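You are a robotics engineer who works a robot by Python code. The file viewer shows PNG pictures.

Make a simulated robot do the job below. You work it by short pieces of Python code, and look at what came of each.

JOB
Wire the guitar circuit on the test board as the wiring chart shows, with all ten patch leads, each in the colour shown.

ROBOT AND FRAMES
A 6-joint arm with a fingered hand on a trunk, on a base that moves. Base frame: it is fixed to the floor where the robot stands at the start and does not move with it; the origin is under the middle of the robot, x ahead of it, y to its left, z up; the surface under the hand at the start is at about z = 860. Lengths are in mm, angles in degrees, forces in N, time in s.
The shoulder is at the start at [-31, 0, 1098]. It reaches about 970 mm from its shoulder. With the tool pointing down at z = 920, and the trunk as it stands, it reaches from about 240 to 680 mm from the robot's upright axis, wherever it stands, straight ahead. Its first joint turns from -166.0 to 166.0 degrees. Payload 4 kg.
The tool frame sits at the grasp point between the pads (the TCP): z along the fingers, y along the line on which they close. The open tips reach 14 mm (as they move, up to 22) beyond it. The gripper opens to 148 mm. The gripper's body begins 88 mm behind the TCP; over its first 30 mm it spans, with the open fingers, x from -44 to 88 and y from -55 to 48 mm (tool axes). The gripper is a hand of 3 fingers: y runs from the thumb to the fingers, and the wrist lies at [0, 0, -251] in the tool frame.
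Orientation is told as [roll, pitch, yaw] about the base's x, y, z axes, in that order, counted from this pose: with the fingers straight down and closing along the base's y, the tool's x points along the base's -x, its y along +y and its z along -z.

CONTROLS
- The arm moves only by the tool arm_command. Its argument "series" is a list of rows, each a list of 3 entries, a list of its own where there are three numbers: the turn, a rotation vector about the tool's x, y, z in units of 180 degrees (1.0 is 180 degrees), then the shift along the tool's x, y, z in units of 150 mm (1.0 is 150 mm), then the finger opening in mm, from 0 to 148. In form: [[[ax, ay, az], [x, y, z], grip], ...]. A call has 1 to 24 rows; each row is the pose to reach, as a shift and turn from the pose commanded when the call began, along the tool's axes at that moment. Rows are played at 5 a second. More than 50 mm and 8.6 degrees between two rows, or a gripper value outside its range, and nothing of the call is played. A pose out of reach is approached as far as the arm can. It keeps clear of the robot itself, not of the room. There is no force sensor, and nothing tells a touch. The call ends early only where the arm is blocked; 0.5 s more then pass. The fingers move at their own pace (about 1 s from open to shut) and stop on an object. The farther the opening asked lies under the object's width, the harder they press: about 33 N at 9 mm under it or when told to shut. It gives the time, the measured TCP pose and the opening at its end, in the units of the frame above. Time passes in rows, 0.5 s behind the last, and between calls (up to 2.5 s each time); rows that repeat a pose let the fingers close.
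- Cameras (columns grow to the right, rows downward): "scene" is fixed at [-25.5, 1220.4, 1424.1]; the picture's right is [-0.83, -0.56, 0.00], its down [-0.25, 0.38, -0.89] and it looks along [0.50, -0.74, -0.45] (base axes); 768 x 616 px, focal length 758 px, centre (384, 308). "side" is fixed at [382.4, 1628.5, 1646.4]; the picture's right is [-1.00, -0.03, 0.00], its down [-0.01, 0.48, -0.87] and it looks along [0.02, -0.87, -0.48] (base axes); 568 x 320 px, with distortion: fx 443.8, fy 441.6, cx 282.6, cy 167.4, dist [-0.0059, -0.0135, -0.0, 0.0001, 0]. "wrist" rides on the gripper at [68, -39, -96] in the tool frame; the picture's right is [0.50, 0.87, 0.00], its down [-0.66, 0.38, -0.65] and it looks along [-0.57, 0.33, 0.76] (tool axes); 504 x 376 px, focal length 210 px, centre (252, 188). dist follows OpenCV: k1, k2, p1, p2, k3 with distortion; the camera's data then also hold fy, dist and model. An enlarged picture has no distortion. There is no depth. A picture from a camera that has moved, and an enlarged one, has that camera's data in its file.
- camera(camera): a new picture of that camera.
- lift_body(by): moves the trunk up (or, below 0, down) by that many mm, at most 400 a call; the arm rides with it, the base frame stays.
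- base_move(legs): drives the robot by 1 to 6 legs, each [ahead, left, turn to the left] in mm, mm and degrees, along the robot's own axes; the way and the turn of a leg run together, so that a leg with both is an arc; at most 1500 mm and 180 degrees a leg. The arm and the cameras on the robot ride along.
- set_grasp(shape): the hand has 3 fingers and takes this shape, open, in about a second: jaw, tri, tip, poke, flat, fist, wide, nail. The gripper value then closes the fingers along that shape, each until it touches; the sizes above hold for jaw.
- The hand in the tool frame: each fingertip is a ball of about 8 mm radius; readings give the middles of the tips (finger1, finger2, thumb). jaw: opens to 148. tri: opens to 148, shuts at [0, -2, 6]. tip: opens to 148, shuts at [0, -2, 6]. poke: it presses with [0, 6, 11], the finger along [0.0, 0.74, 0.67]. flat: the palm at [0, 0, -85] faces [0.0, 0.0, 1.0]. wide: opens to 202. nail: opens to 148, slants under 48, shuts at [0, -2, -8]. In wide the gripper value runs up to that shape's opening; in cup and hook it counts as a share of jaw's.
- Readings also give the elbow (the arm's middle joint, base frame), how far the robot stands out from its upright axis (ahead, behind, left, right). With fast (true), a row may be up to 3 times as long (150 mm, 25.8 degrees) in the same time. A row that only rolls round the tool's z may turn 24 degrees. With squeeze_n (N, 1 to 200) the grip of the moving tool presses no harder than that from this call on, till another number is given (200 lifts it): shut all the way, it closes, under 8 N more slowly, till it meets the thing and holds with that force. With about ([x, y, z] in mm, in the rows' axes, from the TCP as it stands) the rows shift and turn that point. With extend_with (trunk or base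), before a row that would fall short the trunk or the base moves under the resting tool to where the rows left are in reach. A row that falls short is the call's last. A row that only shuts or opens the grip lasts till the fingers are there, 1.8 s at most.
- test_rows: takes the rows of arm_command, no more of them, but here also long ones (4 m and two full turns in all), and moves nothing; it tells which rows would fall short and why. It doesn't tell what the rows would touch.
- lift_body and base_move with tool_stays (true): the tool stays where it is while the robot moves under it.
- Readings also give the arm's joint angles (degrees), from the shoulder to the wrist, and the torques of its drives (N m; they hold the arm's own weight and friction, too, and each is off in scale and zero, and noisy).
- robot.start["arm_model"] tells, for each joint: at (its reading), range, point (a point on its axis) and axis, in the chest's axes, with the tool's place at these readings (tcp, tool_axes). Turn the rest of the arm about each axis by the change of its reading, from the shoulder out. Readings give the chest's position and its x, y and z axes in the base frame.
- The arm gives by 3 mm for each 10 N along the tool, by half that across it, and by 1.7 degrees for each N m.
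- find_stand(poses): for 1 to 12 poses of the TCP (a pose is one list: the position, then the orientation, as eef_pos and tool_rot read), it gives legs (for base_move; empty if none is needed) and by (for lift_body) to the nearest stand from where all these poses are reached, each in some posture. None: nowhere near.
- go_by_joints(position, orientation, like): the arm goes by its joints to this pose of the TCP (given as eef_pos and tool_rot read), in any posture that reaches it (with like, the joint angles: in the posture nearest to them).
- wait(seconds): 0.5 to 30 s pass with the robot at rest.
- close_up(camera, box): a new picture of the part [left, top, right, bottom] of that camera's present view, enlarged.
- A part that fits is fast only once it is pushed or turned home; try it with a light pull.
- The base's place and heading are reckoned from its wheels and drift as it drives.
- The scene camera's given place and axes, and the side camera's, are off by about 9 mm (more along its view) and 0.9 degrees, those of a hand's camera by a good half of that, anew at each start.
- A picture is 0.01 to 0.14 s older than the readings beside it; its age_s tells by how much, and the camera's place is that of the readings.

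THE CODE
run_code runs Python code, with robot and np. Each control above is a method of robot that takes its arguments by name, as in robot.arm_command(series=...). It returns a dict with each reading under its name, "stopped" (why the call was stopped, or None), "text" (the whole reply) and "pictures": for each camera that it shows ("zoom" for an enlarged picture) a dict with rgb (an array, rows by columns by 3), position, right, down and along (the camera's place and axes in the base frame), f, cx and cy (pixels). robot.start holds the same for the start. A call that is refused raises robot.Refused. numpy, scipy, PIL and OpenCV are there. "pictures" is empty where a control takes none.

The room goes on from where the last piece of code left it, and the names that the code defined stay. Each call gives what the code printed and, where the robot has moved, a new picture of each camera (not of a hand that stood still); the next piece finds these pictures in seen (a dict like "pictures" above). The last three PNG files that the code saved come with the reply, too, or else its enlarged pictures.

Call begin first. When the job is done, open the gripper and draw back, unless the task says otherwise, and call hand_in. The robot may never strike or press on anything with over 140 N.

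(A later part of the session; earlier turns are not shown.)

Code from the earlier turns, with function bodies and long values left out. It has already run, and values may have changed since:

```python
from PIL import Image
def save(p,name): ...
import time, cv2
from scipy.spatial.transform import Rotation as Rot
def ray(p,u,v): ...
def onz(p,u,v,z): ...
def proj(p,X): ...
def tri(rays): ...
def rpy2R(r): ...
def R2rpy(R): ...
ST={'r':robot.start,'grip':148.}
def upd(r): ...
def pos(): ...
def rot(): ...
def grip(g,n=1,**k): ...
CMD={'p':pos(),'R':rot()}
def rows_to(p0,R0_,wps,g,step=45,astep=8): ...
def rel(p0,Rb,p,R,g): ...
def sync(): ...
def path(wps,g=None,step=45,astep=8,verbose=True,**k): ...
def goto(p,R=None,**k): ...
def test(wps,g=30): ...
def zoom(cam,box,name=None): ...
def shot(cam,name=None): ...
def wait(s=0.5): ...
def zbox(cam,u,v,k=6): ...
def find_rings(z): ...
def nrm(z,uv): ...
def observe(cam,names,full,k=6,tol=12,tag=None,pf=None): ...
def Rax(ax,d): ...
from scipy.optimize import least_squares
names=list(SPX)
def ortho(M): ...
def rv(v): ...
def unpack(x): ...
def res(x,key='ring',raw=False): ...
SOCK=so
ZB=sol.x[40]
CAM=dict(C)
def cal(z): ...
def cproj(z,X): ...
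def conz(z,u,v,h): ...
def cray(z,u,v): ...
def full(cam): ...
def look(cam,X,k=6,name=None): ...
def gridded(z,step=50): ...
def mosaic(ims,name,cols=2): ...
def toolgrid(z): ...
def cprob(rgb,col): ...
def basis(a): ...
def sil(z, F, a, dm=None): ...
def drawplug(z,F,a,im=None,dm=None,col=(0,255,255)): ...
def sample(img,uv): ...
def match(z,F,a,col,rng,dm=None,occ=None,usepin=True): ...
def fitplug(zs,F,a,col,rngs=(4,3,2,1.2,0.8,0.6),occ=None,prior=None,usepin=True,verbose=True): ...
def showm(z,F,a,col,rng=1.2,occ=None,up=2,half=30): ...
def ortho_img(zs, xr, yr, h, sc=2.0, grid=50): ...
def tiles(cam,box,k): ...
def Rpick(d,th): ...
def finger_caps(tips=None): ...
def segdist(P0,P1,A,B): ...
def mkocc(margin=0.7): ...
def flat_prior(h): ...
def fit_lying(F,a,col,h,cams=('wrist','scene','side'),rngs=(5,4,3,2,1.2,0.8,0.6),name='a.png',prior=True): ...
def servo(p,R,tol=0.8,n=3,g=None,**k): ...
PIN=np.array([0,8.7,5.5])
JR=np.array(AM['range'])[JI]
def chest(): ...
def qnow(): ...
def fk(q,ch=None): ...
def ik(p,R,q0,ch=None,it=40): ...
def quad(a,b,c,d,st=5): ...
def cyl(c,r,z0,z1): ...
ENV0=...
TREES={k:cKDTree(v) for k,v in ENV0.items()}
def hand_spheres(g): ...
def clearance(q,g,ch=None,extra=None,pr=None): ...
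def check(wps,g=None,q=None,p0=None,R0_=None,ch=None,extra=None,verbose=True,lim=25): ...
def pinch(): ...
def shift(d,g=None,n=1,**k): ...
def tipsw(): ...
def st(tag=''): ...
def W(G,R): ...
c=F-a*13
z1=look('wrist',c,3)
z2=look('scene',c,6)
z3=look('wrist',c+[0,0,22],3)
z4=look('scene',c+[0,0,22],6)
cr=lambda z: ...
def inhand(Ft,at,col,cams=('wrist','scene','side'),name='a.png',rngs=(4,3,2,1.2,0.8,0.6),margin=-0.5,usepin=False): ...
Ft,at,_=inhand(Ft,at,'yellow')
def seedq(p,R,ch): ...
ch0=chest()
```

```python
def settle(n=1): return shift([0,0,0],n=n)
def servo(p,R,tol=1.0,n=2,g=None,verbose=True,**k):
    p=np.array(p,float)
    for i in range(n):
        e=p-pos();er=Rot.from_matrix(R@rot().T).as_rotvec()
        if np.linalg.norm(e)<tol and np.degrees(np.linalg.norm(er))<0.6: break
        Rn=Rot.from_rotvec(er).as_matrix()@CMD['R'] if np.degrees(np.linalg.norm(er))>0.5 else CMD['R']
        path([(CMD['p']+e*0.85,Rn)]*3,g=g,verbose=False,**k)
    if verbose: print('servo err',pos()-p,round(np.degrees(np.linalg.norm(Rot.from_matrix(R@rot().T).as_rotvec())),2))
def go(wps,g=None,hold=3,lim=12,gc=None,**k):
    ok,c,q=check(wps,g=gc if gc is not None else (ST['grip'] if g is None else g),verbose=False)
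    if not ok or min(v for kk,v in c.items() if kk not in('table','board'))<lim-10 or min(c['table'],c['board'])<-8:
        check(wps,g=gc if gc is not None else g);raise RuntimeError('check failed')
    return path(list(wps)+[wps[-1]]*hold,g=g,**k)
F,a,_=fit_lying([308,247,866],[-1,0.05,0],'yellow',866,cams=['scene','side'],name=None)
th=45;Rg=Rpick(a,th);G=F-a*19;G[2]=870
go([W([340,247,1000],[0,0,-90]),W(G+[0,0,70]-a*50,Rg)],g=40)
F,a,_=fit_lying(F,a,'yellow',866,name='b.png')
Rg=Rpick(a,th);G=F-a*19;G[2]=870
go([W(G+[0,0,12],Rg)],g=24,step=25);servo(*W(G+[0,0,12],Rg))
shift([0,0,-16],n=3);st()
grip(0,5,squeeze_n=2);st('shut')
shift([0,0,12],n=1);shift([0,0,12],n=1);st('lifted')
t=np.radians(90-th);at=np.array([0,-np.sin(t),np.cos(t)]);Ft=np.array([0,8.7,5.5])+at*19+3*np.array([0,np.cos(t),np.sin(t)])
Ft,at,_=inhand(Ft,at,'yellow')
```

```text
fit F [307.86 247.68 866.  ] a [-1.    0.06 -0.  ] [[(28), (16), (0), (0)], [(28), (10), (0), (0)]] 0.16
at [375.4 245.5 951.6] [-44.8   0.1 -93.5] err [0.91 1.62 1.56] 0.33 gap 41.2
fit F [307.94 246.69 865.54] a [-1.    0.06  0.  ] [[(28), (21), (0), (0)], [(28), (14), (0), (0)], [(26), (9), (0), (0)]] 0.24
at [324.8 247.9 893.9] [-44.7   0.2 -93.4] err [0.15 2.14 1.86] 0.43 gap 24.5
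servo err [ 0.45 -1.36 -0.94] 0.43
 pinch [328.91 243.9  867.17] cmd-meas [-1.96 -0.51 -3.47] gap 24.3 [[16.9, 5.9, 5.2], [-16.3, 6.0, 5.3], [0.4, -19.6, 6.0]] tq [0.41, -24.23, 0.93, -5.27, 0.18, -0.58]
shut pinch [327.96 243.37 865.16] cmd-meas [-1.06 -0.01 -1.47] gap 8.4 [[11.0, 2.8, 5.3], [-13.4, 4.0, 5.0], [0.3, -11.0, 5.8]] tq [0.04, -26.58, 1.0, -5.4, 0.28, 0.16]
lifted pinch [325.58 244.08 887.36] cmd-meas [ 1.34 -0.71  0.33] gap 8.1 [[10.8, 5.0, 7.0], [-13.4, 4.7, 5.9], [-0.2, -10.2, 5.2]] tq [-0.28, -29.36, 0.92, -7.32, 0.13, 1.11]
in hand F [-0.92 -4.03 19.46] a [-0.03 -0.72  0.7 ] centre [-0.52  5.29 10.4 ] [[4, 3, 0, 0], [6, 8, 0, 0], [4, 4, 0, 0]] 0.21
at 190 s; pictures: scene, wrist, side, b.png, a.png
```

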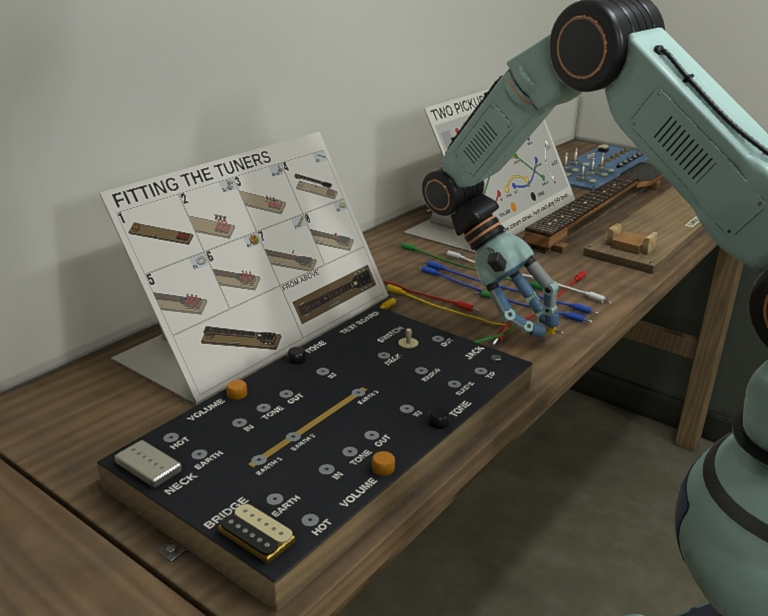

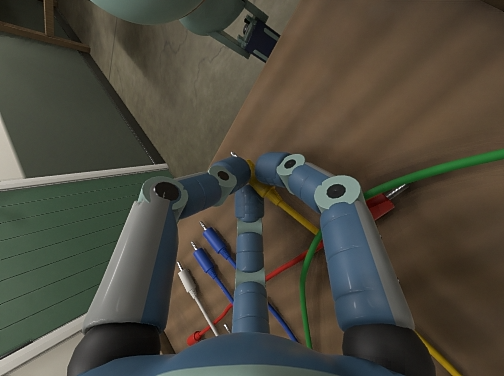

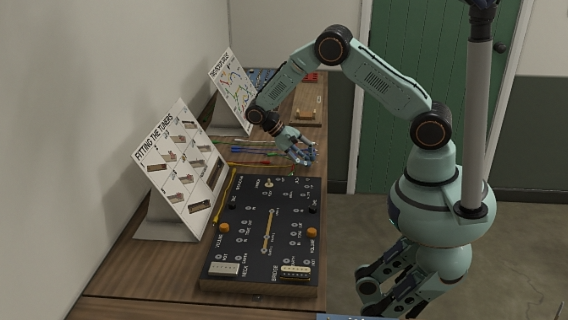

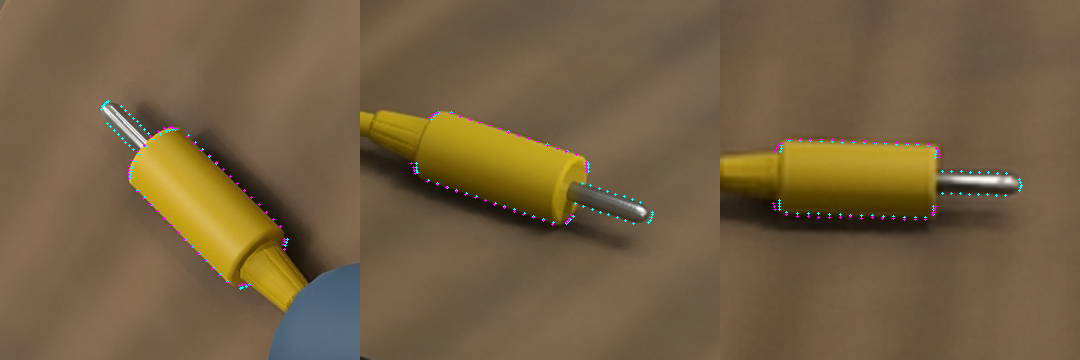

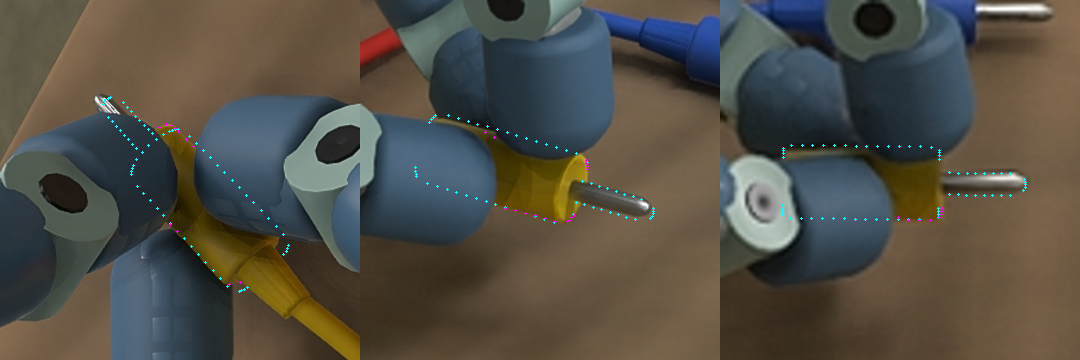

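```python
def offs(Ft,at):
    t=np.array(ST['r']['fingertips']);m=(t[0]+t[1])/2;n=np.cross([1,0,0],at)*-1
    print('  gap',ST['r']['finger_gap'],t.tolist(),'pinch s %.1f off %.1f thumb s %.1f dist %.1f angle %.1f'%((m-Ft)@at,(Ft-m)@n,(t[2]-Ft)@at,np.linalg.norm(np.cross(t[2]-Ft,at)),np.degrees(np.arccos(at[2]))))
offs(Ft,at)
for i in range(3):
    wait(7);Ft,at,_=inhand(Ft,at,'yellow');offs(Ft,at)
```

```text
gap 8.1 [[10.8, 5.0, 7.0], [-13.4, 4.7, 5.9], [-0.2, -10.2, 5.2]] pinch s -15.4 off 3.1 thumb s -5.5 dist 14.5 angle 45.8
in hand F [ 0.43 -4.96 18.68] a [ 0.12 -0.81  0.57] centre [-1.11  5.62 11.28] [[1, 1, 0, 0], [6, 8, 0, 0], [4, 4, 0, 0]] 0.06
  gap 8.1 [[10.8, 5.0, 7.0], [-12.4, 5.6, 5.8], [-0.2, -10.2, 5.2]] pinch s -15.5 off 4.2 thumb s -3.5 dist 14.1 angle 55.3
in hand F [-2.07 -4.2  19.58] a [-0.16 -0.72  0.67] centre [ 0.03  5.22 10.87] [[3, 1, 0, 0], [6, 8, 0, 0], [4, 4, 0, 0]] 0.1
  gap 8.1 [[10.8, 5.0, 7.0], [-12.4, 5.6, 5.8], [-0.2, -10.2, 5.2]] pinch s -15.9 off 3.2 thumb s -5.6 dist 14.7 angle 47.9
in hand F [-0.44 -5.01 19.44] a [-0.04 -0.73  0.68] centre [ 0.11  4.5  10.59] [[4, 6, 0, 0], [6, 8, 0, 0], [4, 4, 0, 0]] 0.21
  gap 8.1 [[10.8, 5.0, 7.0], [-12.4, 5.6, 5.8], [-0.2, -10.2, 5.2]] pinch s -16.4 off 2.5 thumb s -5.9 dist 14.0 angle 47.1
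at 214 s; pictures: scene, wrist, side, a.png
```

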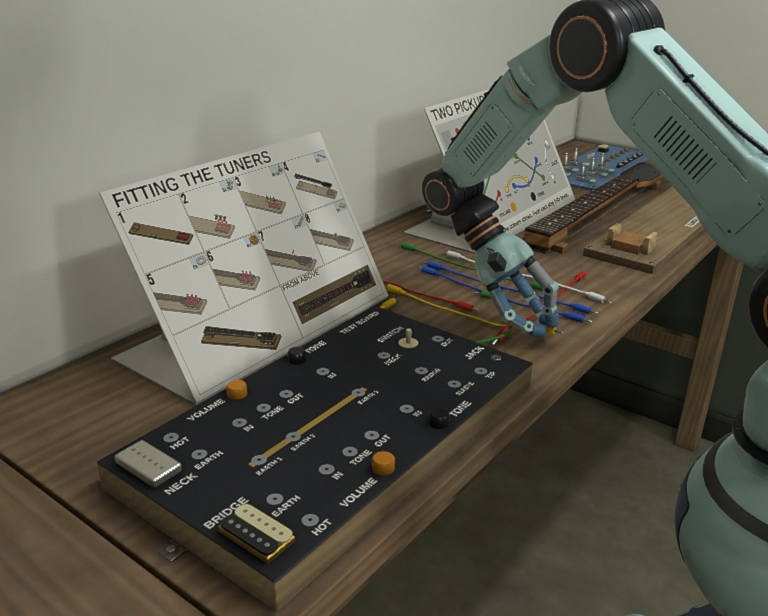

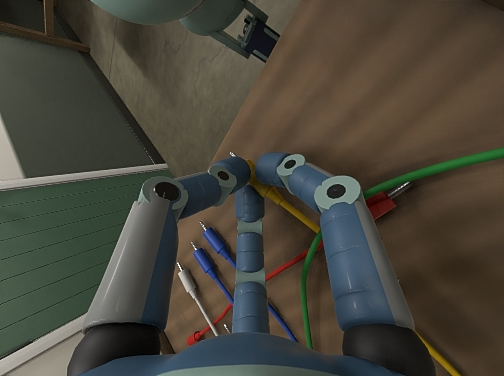

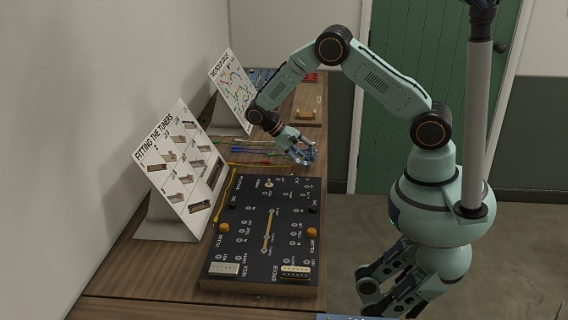

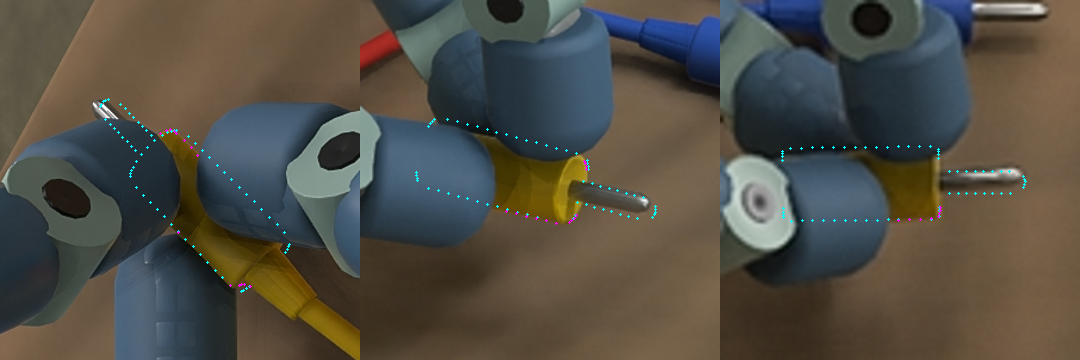

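```python
shift([0,0,-18],n=2);grip(24,4);shift([0,0,40],n=2)
go([W([400,300,1030],[0,0,-60]),W([440,600,1030],[20,0,0]),W([450,700,950],[38,0,0])],g=60,squeeze_n=200)
def locate(k=2.5,nmax=4,verbose=False):
    # true tool pose from the sockets seen by the wrist camera
    fz=cal(full('wrist'));occ=mkocc(3);X=np.array([SOCK[n] for n in names]);uv=proj(fz,X);vis=occ(fz,X)&((X-fz['position'])@fz['along']>40)&(uv[:,0]>12)&(uv[:,0]<492)&(uv[:,1]>12)&(uv[:,1]<364)
    order=[i for i in np.argsort(np.linalg.norm(X-pos(),axis=1)) if vis[i] and names[i] not in USED];got={};nz=0
    for i in order:
        if names[i] in got: continue
        z=cal(zoom('wrist',zbox('wrist',*uv[i],k)));nz+=1
        for d in find_rings(z):
            P_=onz(z,*d['ring'],ZB);ds=np.linalg.norm(X-P_,axis=1);j=np.argmin(ds)
            if ds[j]<15: got[names[j]]=nrm(z,d['ring'])
        if nz>=nmax: break
    tp,tR=pos(),rot()
    def f(x):
        R=rv(x[3:])@tR;c=tp+x[:3]+R@CAM['wrist'][0];Rc=R@CAM['wrist'][1];r=[x[:3]/1.0,x[3:]/0.15]
        for n,o in got.items():
            Y=Rc.T@(SOCK[n]-c);r.append((Y[:2]/Y[2]-o)*Y[2]/0.08)
        return np.concatenate(r)
    s=least_squares(f,np.zeros(6),loss='soft_l1')
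    if verbose: print(len(got),'sockets, dev',s.x)
    return tp+s.x[:3],rv(s.x[3:])@tR,len(got)
USED=set()
p0,_,n=locate(verbose=True);c0=CMD['p'].copy();m0=pos()
for d in([1,0,0],[1,0,0],[-1,0,0],[-1,0,0],[0,1,0],[0,1,0],[0,-1,0],[0,-1,0],[0,0,-2],[0,0,-2],[0,0,2],[0,0,0]):
    shift(d,n=1);p1,_,n=locate(nmax=3);print(d,'cmd',CMD['p']-c0,'true',p1-p0,'read',pos()-p0,n)
```

```text
at [449.2 689.3 947.4] [38.  -0.1 -0.1] err [-0.8  -0.46 -1.58] 0.14 gap 59.5
8 sockets, dev [-0.43 -0.73  0.23  0.03  0.    0.03]
[1, 0, 0] cmd [1. 0. 0.] true [1.61 0.82 0.06] read [1.43 0.13 0.57] 8
[1, 0, 0] cmd [2. 0. 0.] true [1.64 0.93 0.97] read [1.53 0.13 0.57] 8
[-1, 0, 0] cmd [1. 0. 0.] true [1.13 1.91 0.91] read [1.53 2.23 0.17] 8
[-1, 0, 0] cmd [0. 0. 0.] true [1.14 1.86 0.97] read [1.53 2.13 0.27] 8
[0, 1, 0] cmd [0. 1. 0.] true [1.33 3.31 1.03] read [0.93 4.03 0.67] 8
[0, 1, 0] cmd [0. 2. 0.] true [0.84 4.1  0.97] read [1.23 4.93 1.27] 8
[0, -1, 0] cmd [0. 1. 0.] true [0.5  2.72 0.99] read [0.23 3.63 1.37] 8
[0, -1, 0] cmd [0. 0. 0.] true [0.52 2.76 0.96] read [0.23 3.73 1.27] 8
[0, 0, -2] cmd [ 0.  0. -2.] true [ 0.83  2.19 -0.39] read [ 0.93  2.23 -1.03] 8
[0, 0, -2] cmd [ 0.  0. -4.] true [ 0.54  2.8  -2.62] read [-0.17  2.73 -2.43] 7
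[0, 0, 2] cmd [ 0.  0. -2.] true [ 0.44  2.58 -0.22] read [ 0.23  2.83 -1.23] 8
[0, 0, 0] cmd [ 0.  0. -2.] true [ 0.52  2.66 -0.07] read [ 0.33  2.93 -1.23] 8
at 226 s; pictures: scene, wrist, side, 432_zoom.png, 433_zoom.png, 434_zoom.png
```

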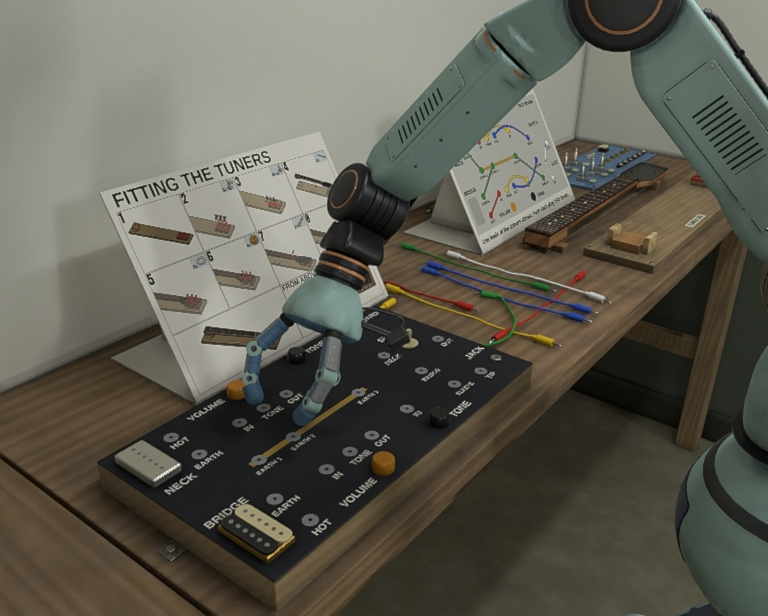

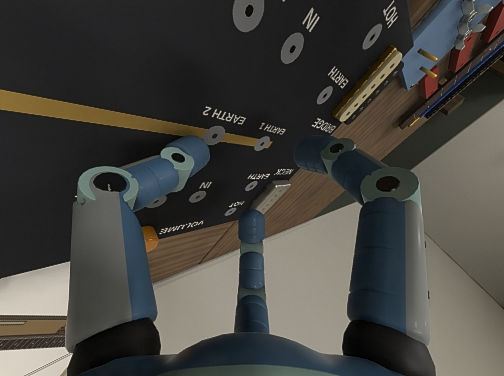

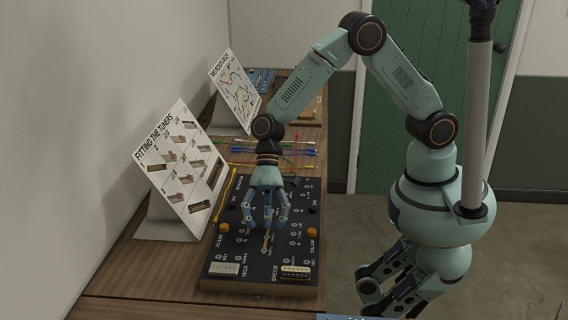

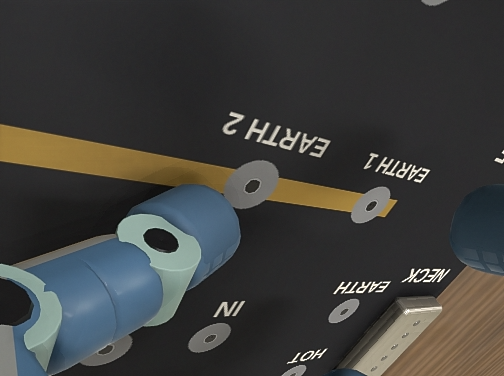

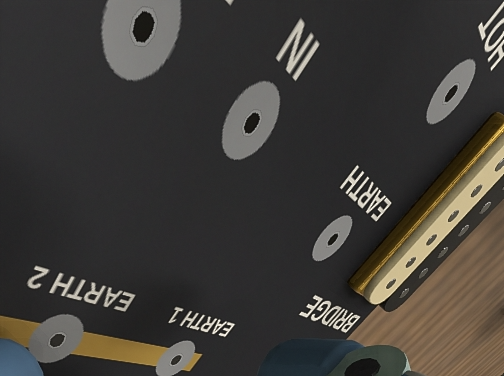

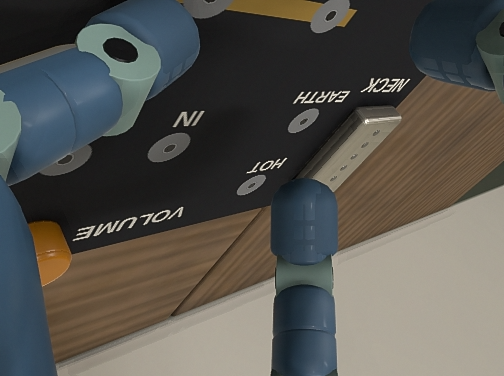

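```python
def azv(az): return np.array([np.cos(np.radians(az)),np.sin(np.radians(az)),0.])
def Rins(az,al):
    # tool points toward az, tilted al from the vertical, thumb underneath
    return Rpick(-azv(az),-al)
def nominal(th,s=21):
    t=np.radians(90-th);at=np.array([0,-np.sin(t),np.cos(t)]);return np.array([0,5,6.])+at*s+3*np.array([0,np.cos(t),np.sin(t)]),at
def vis(p,R,X,g=6):
    hs=hand_spheres(g);Cw=p+hs[:,:3]@R.T;Cw=np.r_[Cw,[p-R[:,2]*251]];rr=np.r_[hs[:,3],55];out={}
    for c in('scene','side'):
        d=CAM[c][0]-X;d/=np.linalg.norm(d);t=np.maximum((Cw-X)@d,0);out[c]=round(float((np.linalg.norm(Cw-X-t[:,None]*d,axis=1)-rr).min()),1)
    return out
def survey_ins(name,th=50,azs=range(0,360,30),extra=None):
    Ft,at=nominal(th);ch=chest()
    for az in azs:
        R=Rins(az,90-th);p=SOCK[name]+[0,0,3]-R@Ft;q,e=seedq(p,R,ch)
        bad=e>1 or (np.minimum(q-JR[:,0],JR[:,1]-q)[:5]<3).any()
        if bad: print(az,'--');continue
        c=clearance(q,8,ch,extra,(p,R));ph=p+[0,0,20]
        print(az,q.round(0),{k:round(float(v)) for k,v in c.items() if v<25},vis(ph,R,ph+R@(Ft+at*12)),vis(ph,R,ph+R@Ft))
survey_ins('N_HOT');print();survey_ins('NV_IN')
th=50;Rg=Rpick([1,-0.06],th);G=np.array([757,191,870.])
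check([W([450,450,1080],[0,0,-60]),W([450,250,1100],[0,0,-180]),W([450,190,1100],[0,0,-260]),W(G+[-70,0,90],Rg),W(G,Rg)],g=24)
```

```text
0 [-42.  39.  88. -70.  33.  98.] {'pickups': 7, 'board': 2} {'scene': -10.2, 'side': 9.2} {'scene': -4.8, 'side': 0.1}
30 [-33.  35.  96. -77.   6.  76.] {'pickups': 9, 'board': 2} {'scene': 11.2, 'side': 10.9} {'scene': 2.4, 'side': 2.4}
60 [-24.  37.  90.  61.  22. -90.] {'pickups': 14, 'board': 2} {'scene': 12.4, 'side': 14.7} {'scene': 3.0, 'side': 6.8}
90 [ -19.   46.   70.   47.   51. -100.] {'knobs': 13, 'pickups': 18, 'board': 2} {'scene': 15.4, 'side': 17.7} {'scene': 6.6, 'side': 9.7}
120 [ -18.   70.   22.   36.   89. -104.] {'pickups': 12, 'board': 2} {'scene': 17.7, 'side': 17.7} {'scene': 9.7, 'side': 9.7}
150 --
180 --
210 --
240 --
270 --
300 --
330 [-46.  51.  66. -55.  60. 106.] {'pickups': -2, 'board': 2} {'scene': -5.5, 'side': 5.9} {'scene': -7.5, 'side': 2.5}

0 [-39.  30. 106. -86.  29. 115.] {'board': 2} {'scene': 3.1, 'side': 10.2} {'scene': 1.8, 'side': 0.9}
30 [ -29.   27.  113. -157.    8.  154.] {'board': 2} {'scene': 11.9, 'side': 12.1} {'scene': 2.3, 'side': 3.5}
60 [ -19.   29.  106.   79.   23. -113.] {'knobs': 22, 'board': 2} {'scene': 13.0, 'side': 16.0} {'scene': 3.7, 'side': 7.7}
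90 [ -14.   37.   88.   53.   48. -113.] {'knobs': 18, 'board': 2} {'scene': 16.3, 'side': 17.7} {'scene': 7.5, 'side': 9.7}
120 [ -14.   51.   61.   38.   76. -120.] {'knobs': -2, 'board': 2} {'scene': 17.7, 'side': 17.7} {'scene': 9.7, 'side': 9.7}
150 --
180 --
210 --
240 --
270 --
300 [-44.  52.  62. -46.  78. 123.] {'board': 2} {'scene': 0.1, 'side': -0.1} {'scene': -5.1, 'side': -3.5}
330 [-44.  39.  89. -62.  53. 117.] {'board': 2} {'scene': -1.8, 'side': 7.2} {'scene': -5.9, 'side': 2.7}
0 q [ -6.   9.  97.  -1.  66. -23.]  {}
1 q [18. 11. 90.  3. 70. 72.]  {}
2 q [ 25.  16.  83.   4.  73. 145.]  {}
3 q [ 21.  35.  90. 101.  15.  70.]  {'stand2': 13}
4 q [18. 53. 71. 97. 12. 76.]  {'stand2': 1, 'table': -2}
at 226 s; pictures: none, as the robot has not moved
```

```python
def nearest(p,R,g,key,n=3):
    hs=hand_spheres(g);X=p+hs[:,:3]@R.T;d,i=TREES[key].query(X);d-=hs[:,3]
    for j in np.argsort(d)[:n]: print(hs[j].round(0),X[j].round(0),ENV0[key][i[j]].round(0),round(d[j],1))
for th_ in(50,45,40):
    Rg=Rpick([1,-0.06],th_);nearest(*W(G,Rg),24,'stand2')
```

```text
[   0.    0. -125.   40.] [663. 197. 961.] [662. 248. 965.] 12.0
[-42.  24. -41.  12.] [714. 236. 888.] [716. 244. 863.] 13.5
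[-42.  24. -41.  10.] [714. 236. 888.] [716. 244. 863.] 15.5
[   0.    0. -125.   40.] [671. 196. 968.] [667. 248. 973.] 12.4
[-42.  24. -41.  12.] [716. 236. 892.] [716. 244. 863.] 17.3
[-26.  15. -14.  12.] [740. 218. 879.] [739. 242. 863.] 17.6
[   0.    0. -125.   40.] [680. 196. 976.] [672. 248. 982.] 13.3
[-26.  15. -14.  12.] [741. 218. 881.] [746. 242. 863.] 18.5
[   0.    0. -155.   34.] [661. 197. 999.] [676. 248. 991.] 19.7
at 226 s; pictures: none, as the robot has not moved
```

```python
th=50;Rg=Rpick([1,-0.06],th);G=np.array([757,191,870.])
go([W([450,650,1030],[20,0,0]),W([450,450,1080],[0,0,-60]),W([450,250,1100],[0,0,-180]),W([450,170,1100],[0,0,-260]),W(G+[-80,-35,80],Rg),W(G+[-40,-30,50],Rg)],g=40)
F,a,_=fit_lying([782,189,866],[1,-0.05,0],'red',866,cams=['wrist'],name='b.png')
Rg=Rpick(a,th);G=F-a*24;G[2]=870
check([W(G+[0,-25,22],Rg),W(G+[0,0,14],Rg),W(G,Rg)],g=24);
```

```text
at [719.2 162.3 931.6] [-49.9  -0.1  86.5] err [0.82 1.38 1.4 ] 0.16 gap 39.6
fit F [783.75 187.46 866.  ] a [ 0.99 -0.11 -0.  ] [[(28), (21), (0), (0)]] 0.06
0 q [20. 52. 68. 83. 11. 92.]  {'table': 20}
1 q [17. 52. 71. 93.  9. 82.]  {'stand2': 7, 'table': 12}
2 q [ 17.  53.  70. 100.   9.  75.]  {'stand2': 8, 'table': -2}
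at 237 s; pictures: scene, wrist, side, b.png
```

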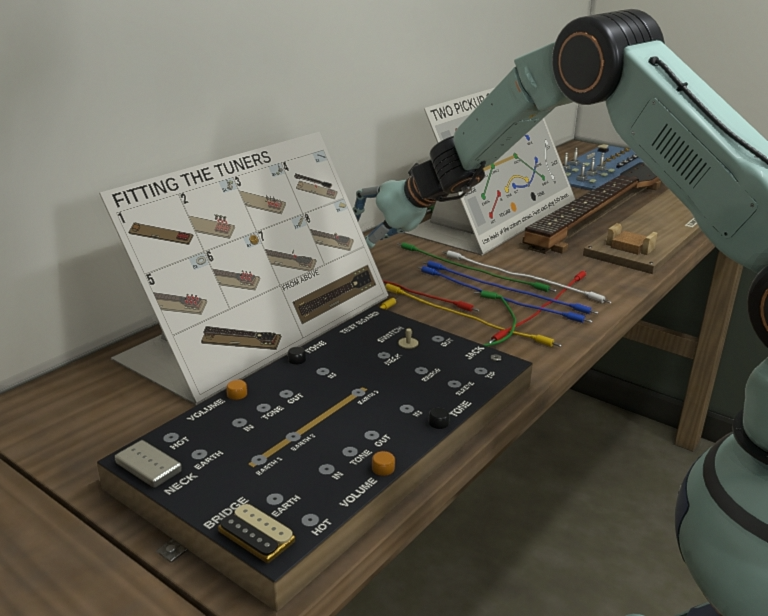

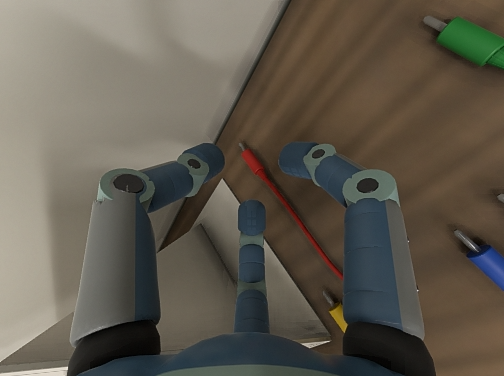

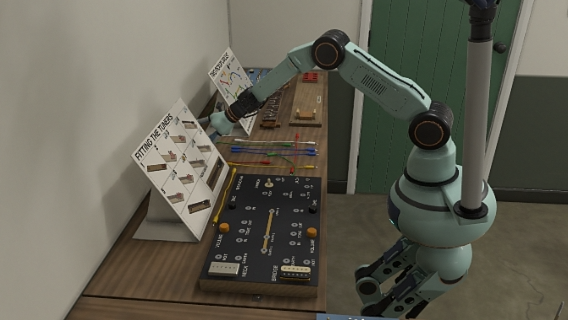

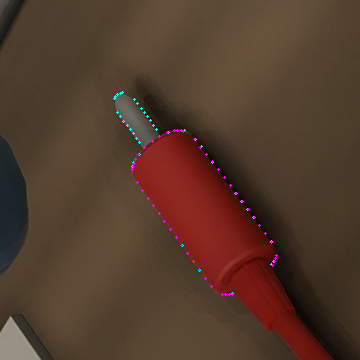

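```python
def pinch_at(F,a,th,h,s=24,sq=2,dirn=None,gopen=24,pre=4):
    Rg=Rpick(a if dirn is None else dirn,th);G=F-a*s;G[2]=h+10
    go([W(G+[0,0,13],Rg)],g=gopen,step=20,lim=10);servo(*W(G+[0,0,13],Rg))
    shift([0,0,-13-pre],n=3);st('down')
    grip(0,5,squeeze_n=sq);st('shut')
    path([(CMD['p']+[0,0,8],None),(CMD['p']+[0,0,16],None),(CMD['p']+[0,0,26],None)],verbose=False);st('up')
th=46
go([W(F-a*24+[0,-25,28],Rpick([1,-0.05],th))],g=24,step=20)
pinch_at(F,a,th,860,dirn=[1,-0.05])
look('wrist',pinch(),3.5,'a.png');
```

```text
at [762.9 168.6 903.2] [-45.7  -0.2  87.3] err [ 0.91  3.54 -0.88] 0.4 gap 22.9
at [762.1 193.5 892.1] [-45.9   0.   87.2] err [ 0.11  3.44 -0.98] 0.12 gap 22.8
servo err [ 0.91 -2.06  1.72] 0.12
down pinch [760.7  187.   868.82] cmd-meas [-0.92 -1.06 -1.24] gap 24.2 [[17.1, 8.6, 5.2], [-17.9, 9.5, 5.1], [-0.8, -19.8, 6.5]] tq [0.32, -33.33, 1.05, -8.55, 0.2, 0.11]
shut pinch [762.1  186.8  867.42] cmd-meas [-2.32 -0.86  0.16] gap 4.3 [[12.0, 4.9, 6.3], [-10.7, 4.9, 6.4], [-0.6, -8.4, 5.8]] tq [0.11, -36.05, 1.0, -10.38, 0.31, 0.05]
up pinch [760.   187.   893.92] cmd-meas [-0.22 -1.06 -0.34] gap 4.3 [[12.0, 4.9, 6.3], [-10.7, 4.9, 6.4], [0.6, -6.6, 5.3]] tq [0.33, -35.63, 0.83, -10.68, 0.3, 0.03]
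at 245 s; pictures: scene, wrist, side, a.png
```

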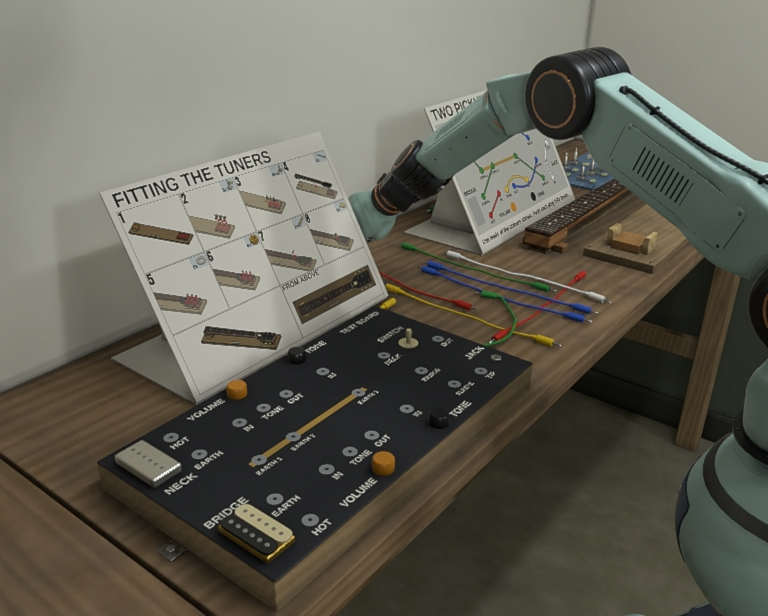

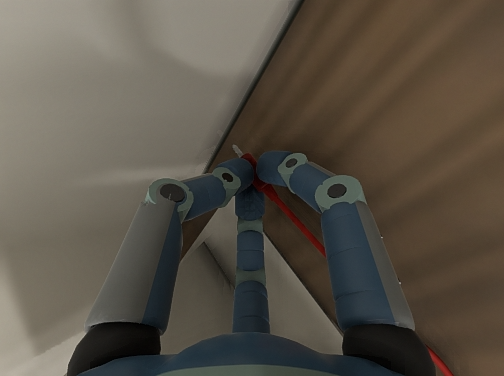

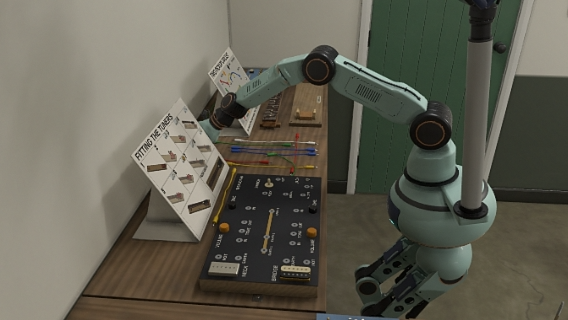

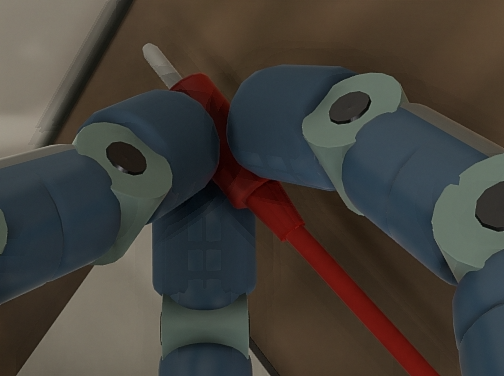

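```python
Rc=CMD['R']
go([W([750,160,905],Rc),W([680,160,950],Rc),W([600,170,1000],Rpick([1,0],15))],step=25,astep=5,hold=1,gc=10);st()
Ft,at=nominal(th);Ft,at,_=inhand(Ft,at,'red',rngs=(6,5,4,3,2,1.2,0.8));offs(Ft,at)
```

```text
at [ 606.3  171.5 1007.8] [-15.2   0.1  90.1] err [-0.68  1.5   0.24] 0.25 gap 4.3
 pinch [ 599.35  171.47 1000.21] cmd-meas [ 0.68 -1.5  -0.24] gap 4.3 [[12.0, 4.9, 6.3], [-10.7, 4.9, 6.4], [0.6, -6.6, 5.3]] tq [-0.15, -31.81, 0.94, -10.37, 0.28, 0.06]
in hand F [ 0.26 -7.4  24.79] a [ 0.06 -0.69  0.72] centre [-0.45  1.64 15.47] [[5, 7, 0, 0], [2, 14, 0, 0], [3, 10, 0, 0]] 0.18
  gap 4.3 [[12.0, 4.9, 6.3], [-10.7, 4.9, 6.4], [0.6, -6.6, 5.3]] pinch s -21.7 off 4.0 thumb s -14.5 dist 13.0 angle 44.2
at 248 s; pictures: scene, wrist, side, a.png
```

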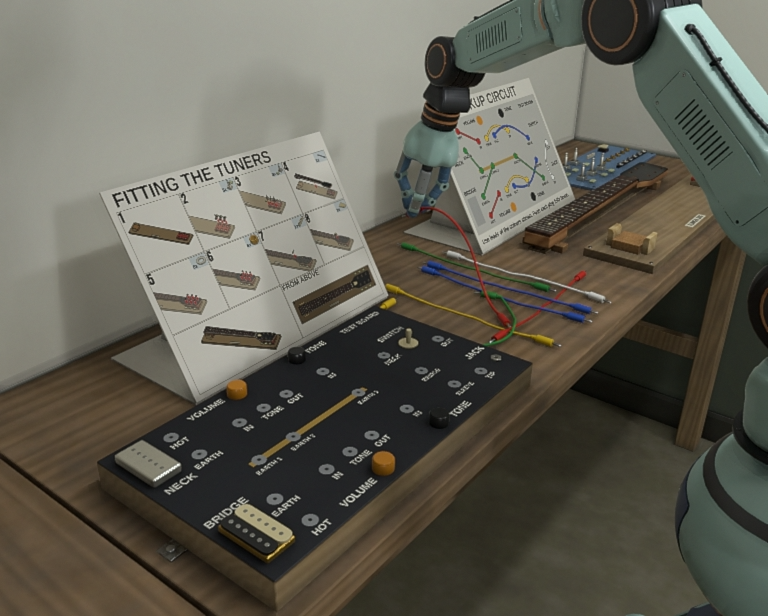

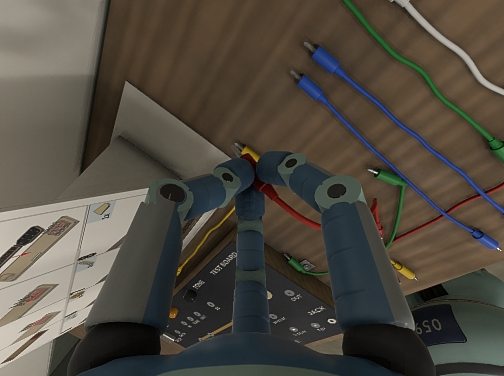

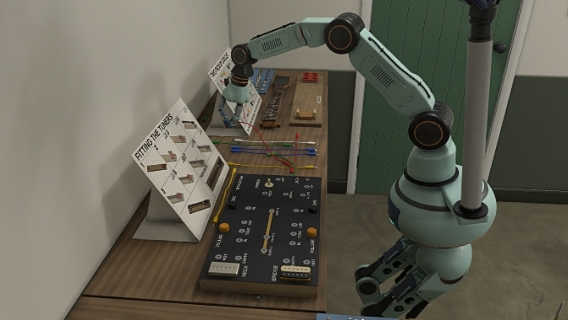

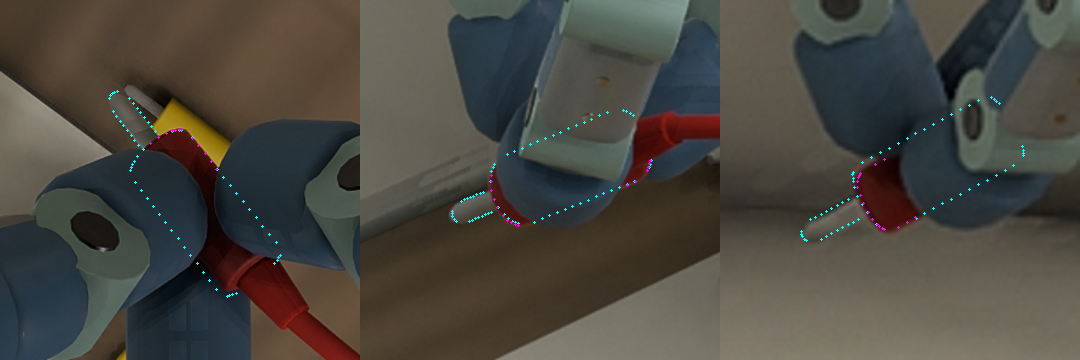

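```python
go([W([530,200,1060],[0,0,-270]),W([520,210,1060],[0,0,-180]),W([510,220,1060],[0,0,-90]),W([500,240,1070],[0,0,0])],step=25,astep=8,hold=1,gc=10);st()
Ft,at,_=inhand(Ft,at,'red');offs(Ft,at)
```

```text
at [ 501.1  232.9 1074.4] [-0.1  0.   0.1] err [ 1.1  1.6 -1.1] 0.14 gap 0.0
 pinch [ 501.08  241.59 1068.88] cmd-meas [-1.1 -1.6  1.1] gap 0.0 [[7.4, 5.9, 6.7], [-7.5, 2.9, 7.0], [0.7, -6.8, 8.1]] tq [-0.12, -27.64, 1.08, -9.88, 0.15, 0.23]
in hand F [ 0.26 -7.4  24.79] a [ 0.06 -0.69  0.72] centre [-0.45  1.64 15.47] [[0, 0, 0, 0], [0, 0, 0, 0], [0, 0, 0, 0]] 9
  gap 0.0 [[7.4, 5.9, 6.7], [-7.5, 2.9, 7.0], [0.7, -6.8, 8.1]] pinch s -21.1 off 4.0 thumb s -12.4 dist 11.2 angle 44.2
at 257 s; pictures: scene, wrist, side, a.png
```

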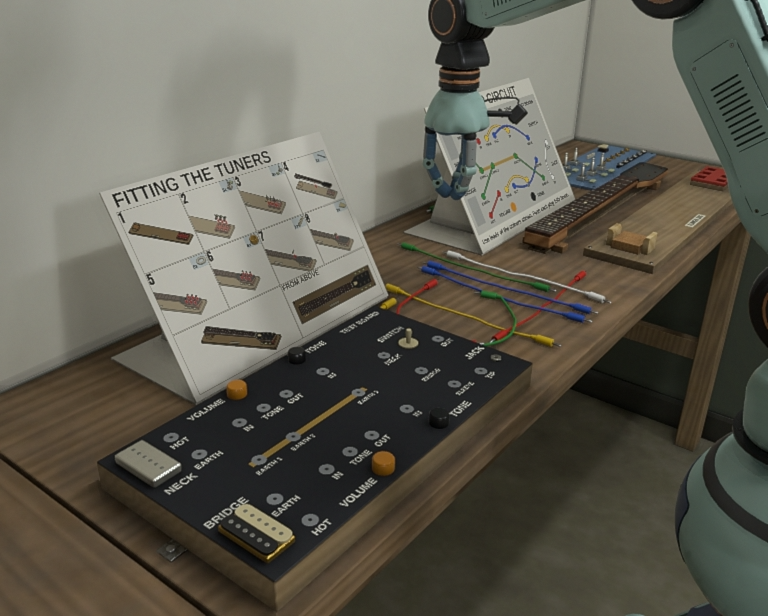

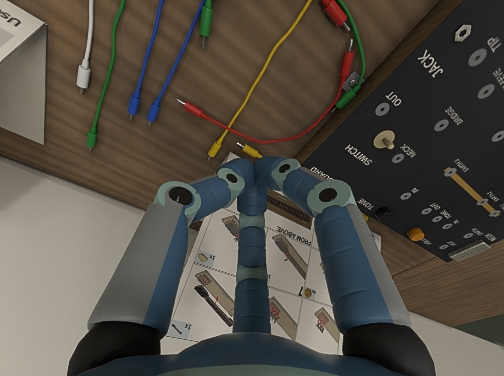

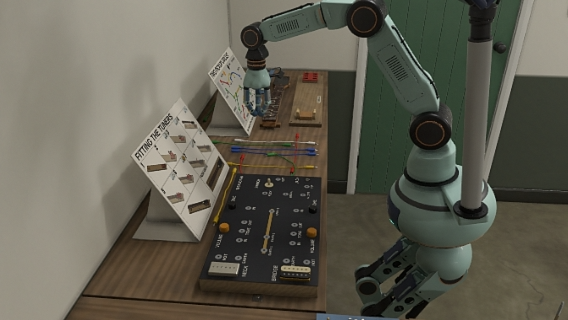

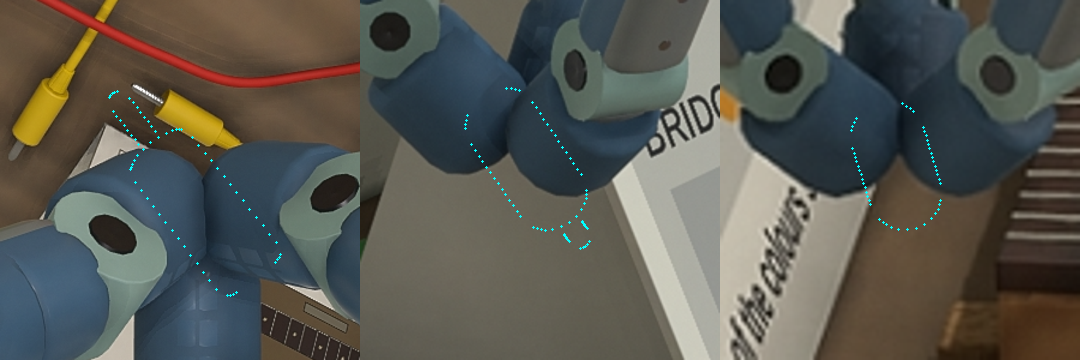

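```python
def overview(p,xr,yr,h,sc=2,name='a.png',yaw=-30,tilt=20):
    R=Rax('z',yaw+30)@Rax('y',tilt)@rpy2R([0,0,-30])
    go([(np.array(p,float),R)],g=148,squeeze_n=200)
    zs=tiles('wrist',[100,0,420,245],3)
    im=ortho_img(zs,xr,yr,h,sc)
    if name: im.save(name)
    return im
overview([440,230,1140],(250,700),(0,420),866);
```

```text
at [ 440.4  236.  1140.1] [-10.4  16.8 -31.5] err [0.4 6.  0.1] 0.45 gap 147.9
at 259 s; pictures: scene, wrist, side, a.png
```

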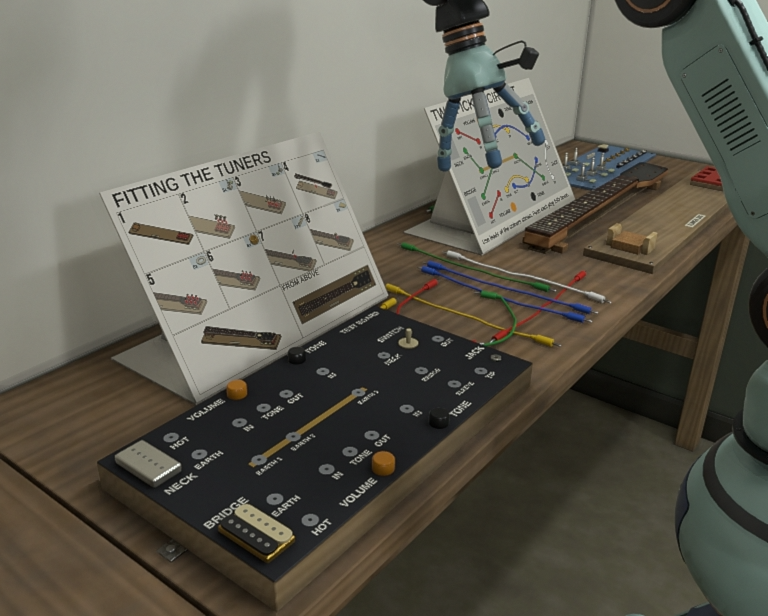

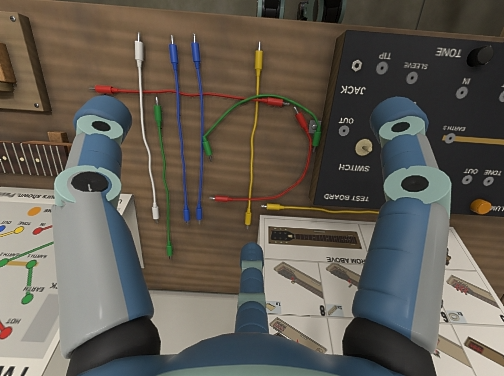

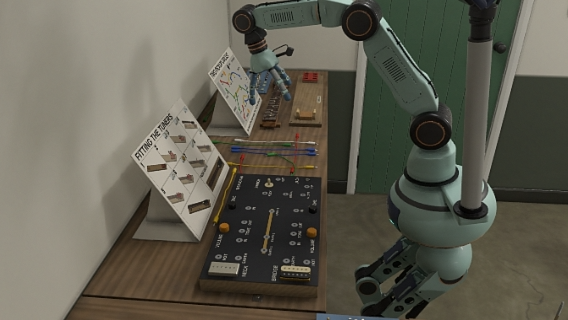

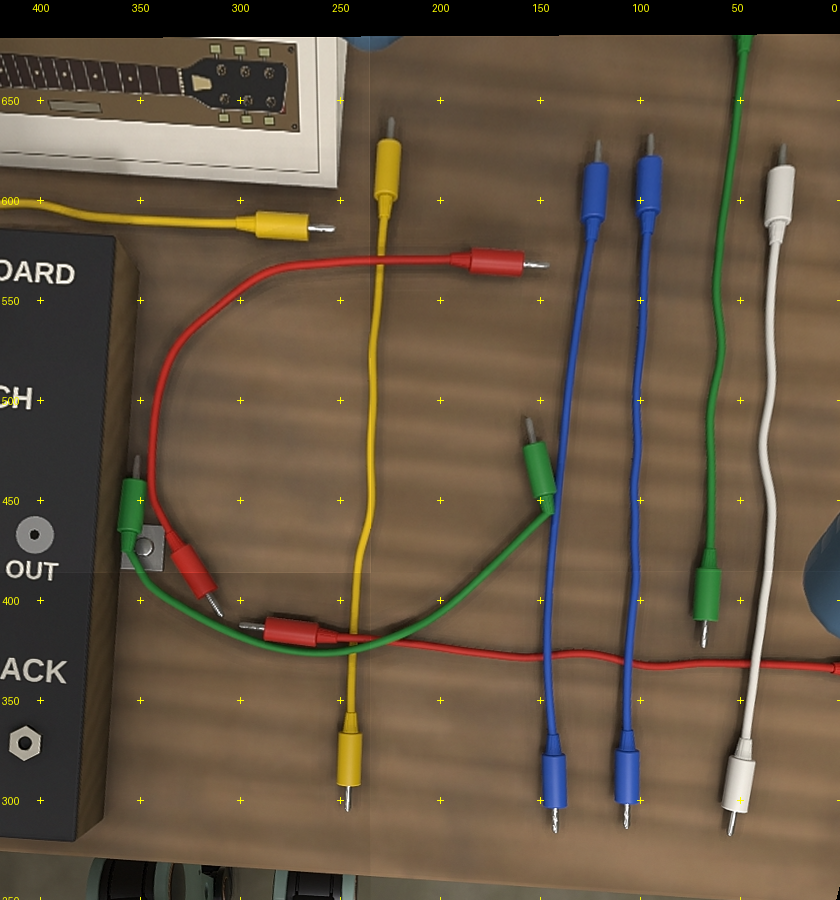

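```python
zs=[look('wrist',X,5) for X in([430,340,866],[450,148,866],[569,185,866])]
mosaic(zs,'a.png',3)
```

```text
at 259 s; pictures: a.png
```

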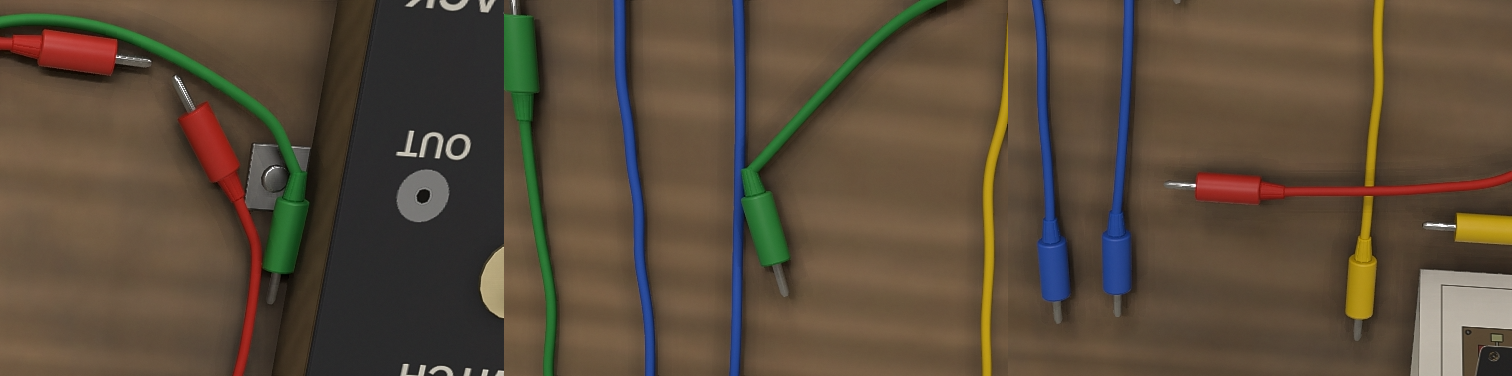

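```python
F,a,_=fit_lying([569,159,866],[0,-1,0],'red',866,name=None)
th=48;Rg=Rpick(a,th);G=F-a*22;G[2]=870
go([W([520,220,1020],[-20,0,0]),W(G+[0,0,60]-a*40,Rg)],g=40)
F,a,_=fit_lying(F,a,'red',866,name='b.png')
pinch_at(F,a,th,860,s=22,sq=3,pre=7)
TR=[]
def snap(col,tag=''):
    z=cal(zoom('wrist',zbox('wrist',255,176,4)));TR.append((z,cprob(z['rgb'],col),ST['r']['t'],tag));print('t',ST['r']['t'],tag,ST['r']['finger_gap'],ST['r']['fingertips'])
def showtr(name='a.png',idx=None):
    T=TR if idx is None else [TR[i] for i in idx]
    im=cv2.resize(T[-1][0]['rgb'],None,fx=2,fy=2,interpolation=cv2.INTER_CUBIC);cols=[(255,255,255),(0,255,255),(0,255,0),(255,255,0),(255,128,0),(255,0,255),(128,128,255)]
    for k,(z,p,t,tag) in enumerate(T):
        m=(cv2.resize(p,None,fx=2,fy=2,interpolation=cv2.INTER_CUBIC)>.5).astype(np.uint8)
        cv2.drawContours(im,cv2.findContours(m,cv2.RETR_LIST,cv2.CHAIN_APPROX_NONE)[0],-1,cols[k%7],1)
    Image.fromarray(im).save(name)
snap('red','lifted')
Ft,at=nominal(th,19);Ft,at,_=inhand(Ft,at,'red',rngs=(6,5,4,3,2,1.2,0.8),name='c.png');offs(Ft,at)
shift([0,30,30]);shift([0,20,30]);snap('red','up 90');wait(4);snap('red','+4s')
showtr()
```

```text
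fit F [566.48 160.02 866.01] a [-0.06 -1.   -0.01] [[(0), (1), (0), (0)], [(28), (21), (0), (0)], [(28), (21), (0), (0)]] 0.14
at [570.4 223.2 940.5] [-48.   -0.1  -3.5] err [ 0.17  3.03 -0.15] 0.12 gap 39.4
fit F [566.43 160.12 866.16] a [-0.06 -1.   -0.01] [[(0), (4), (0), (0)], [(28), (21), (0), (0)], [(28), (21), (0), (0)]] 0.15
at [567.1 182.1 891.8] [-48.   -0.1  -3.5] err [-0.6   1.75 -1.35] 0.13 gap 23.5
servo err [-0.4   0.25  0.15] 0.13
down pinch [567.24 184.61 866.45] cmd-meas [ 0.51 -3.66 -4.31] gap 23.3 [[16.8, 4.9, 4.7], [-16.5, 4.4, 5.2], [-0.1, -19.8, 5.7]] tq [-0.25, -24.57, 1.05, -4.35, 0.97, -0.12]
shut pinch [566.82 183.11 863.55] cmd-meas [ 0.91 -2.16 -1.41] gap 8.7 [[11.4, 3.3, 5.5], [-12.0, 2.9, 4.7], [0.1, -11.4, 5.0]] tq [-0.36, -28.3, 0.86, -6.16, 0.38, 0.1]
up pinch [566.2  182.31 888.25] cmd-meas [ 1.51 -1.36 -0.11] gap 8.3 [[12.2, 3.5, 6.9], [-12.3, 3.7, 6.1], [0.7, -9.3, 5.0]] tq [-0.12, -33.07, 1.03, -8.99, -0.26, 0.8]
t 268.4 lifted 8.3 [[12.2, 3.5, 6.9], [-12.3, 3.7, 6.1], [0.7, -9.3, 5.0]]
in hand F [-1.45 -8.02 27.46] a [ 0.03 -0.68  0.73] centre [-1.9   0.82 17.93] [[5, 7, 0, 0], [0, 4, 0, 0], [0, 3, 0, 0]] 0.06
  gap 8.3 [[12.2, 3.5, 6.9], [-12.3, 3.7, 6.1], [0.7, -9.3, 5.0]] pinch s -23.2 off 5.7 thumb s -15.5 dist 16.4 angle 42.9
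t 269.7 up 90 8.3 [[12.2, 3.5, 6.9], [-12.3, 3.7, 6.1], [0.7, -9.3, 5.0]]
t 273.7 +4s 8.3 [[12.2, 3.5, 6.9], [-12.3, 3.7, 6.1], [0.7, -9.3, 5.0]]
at 274 s; pictures: scene, wrist, side, b.png, c.png, a.png
```

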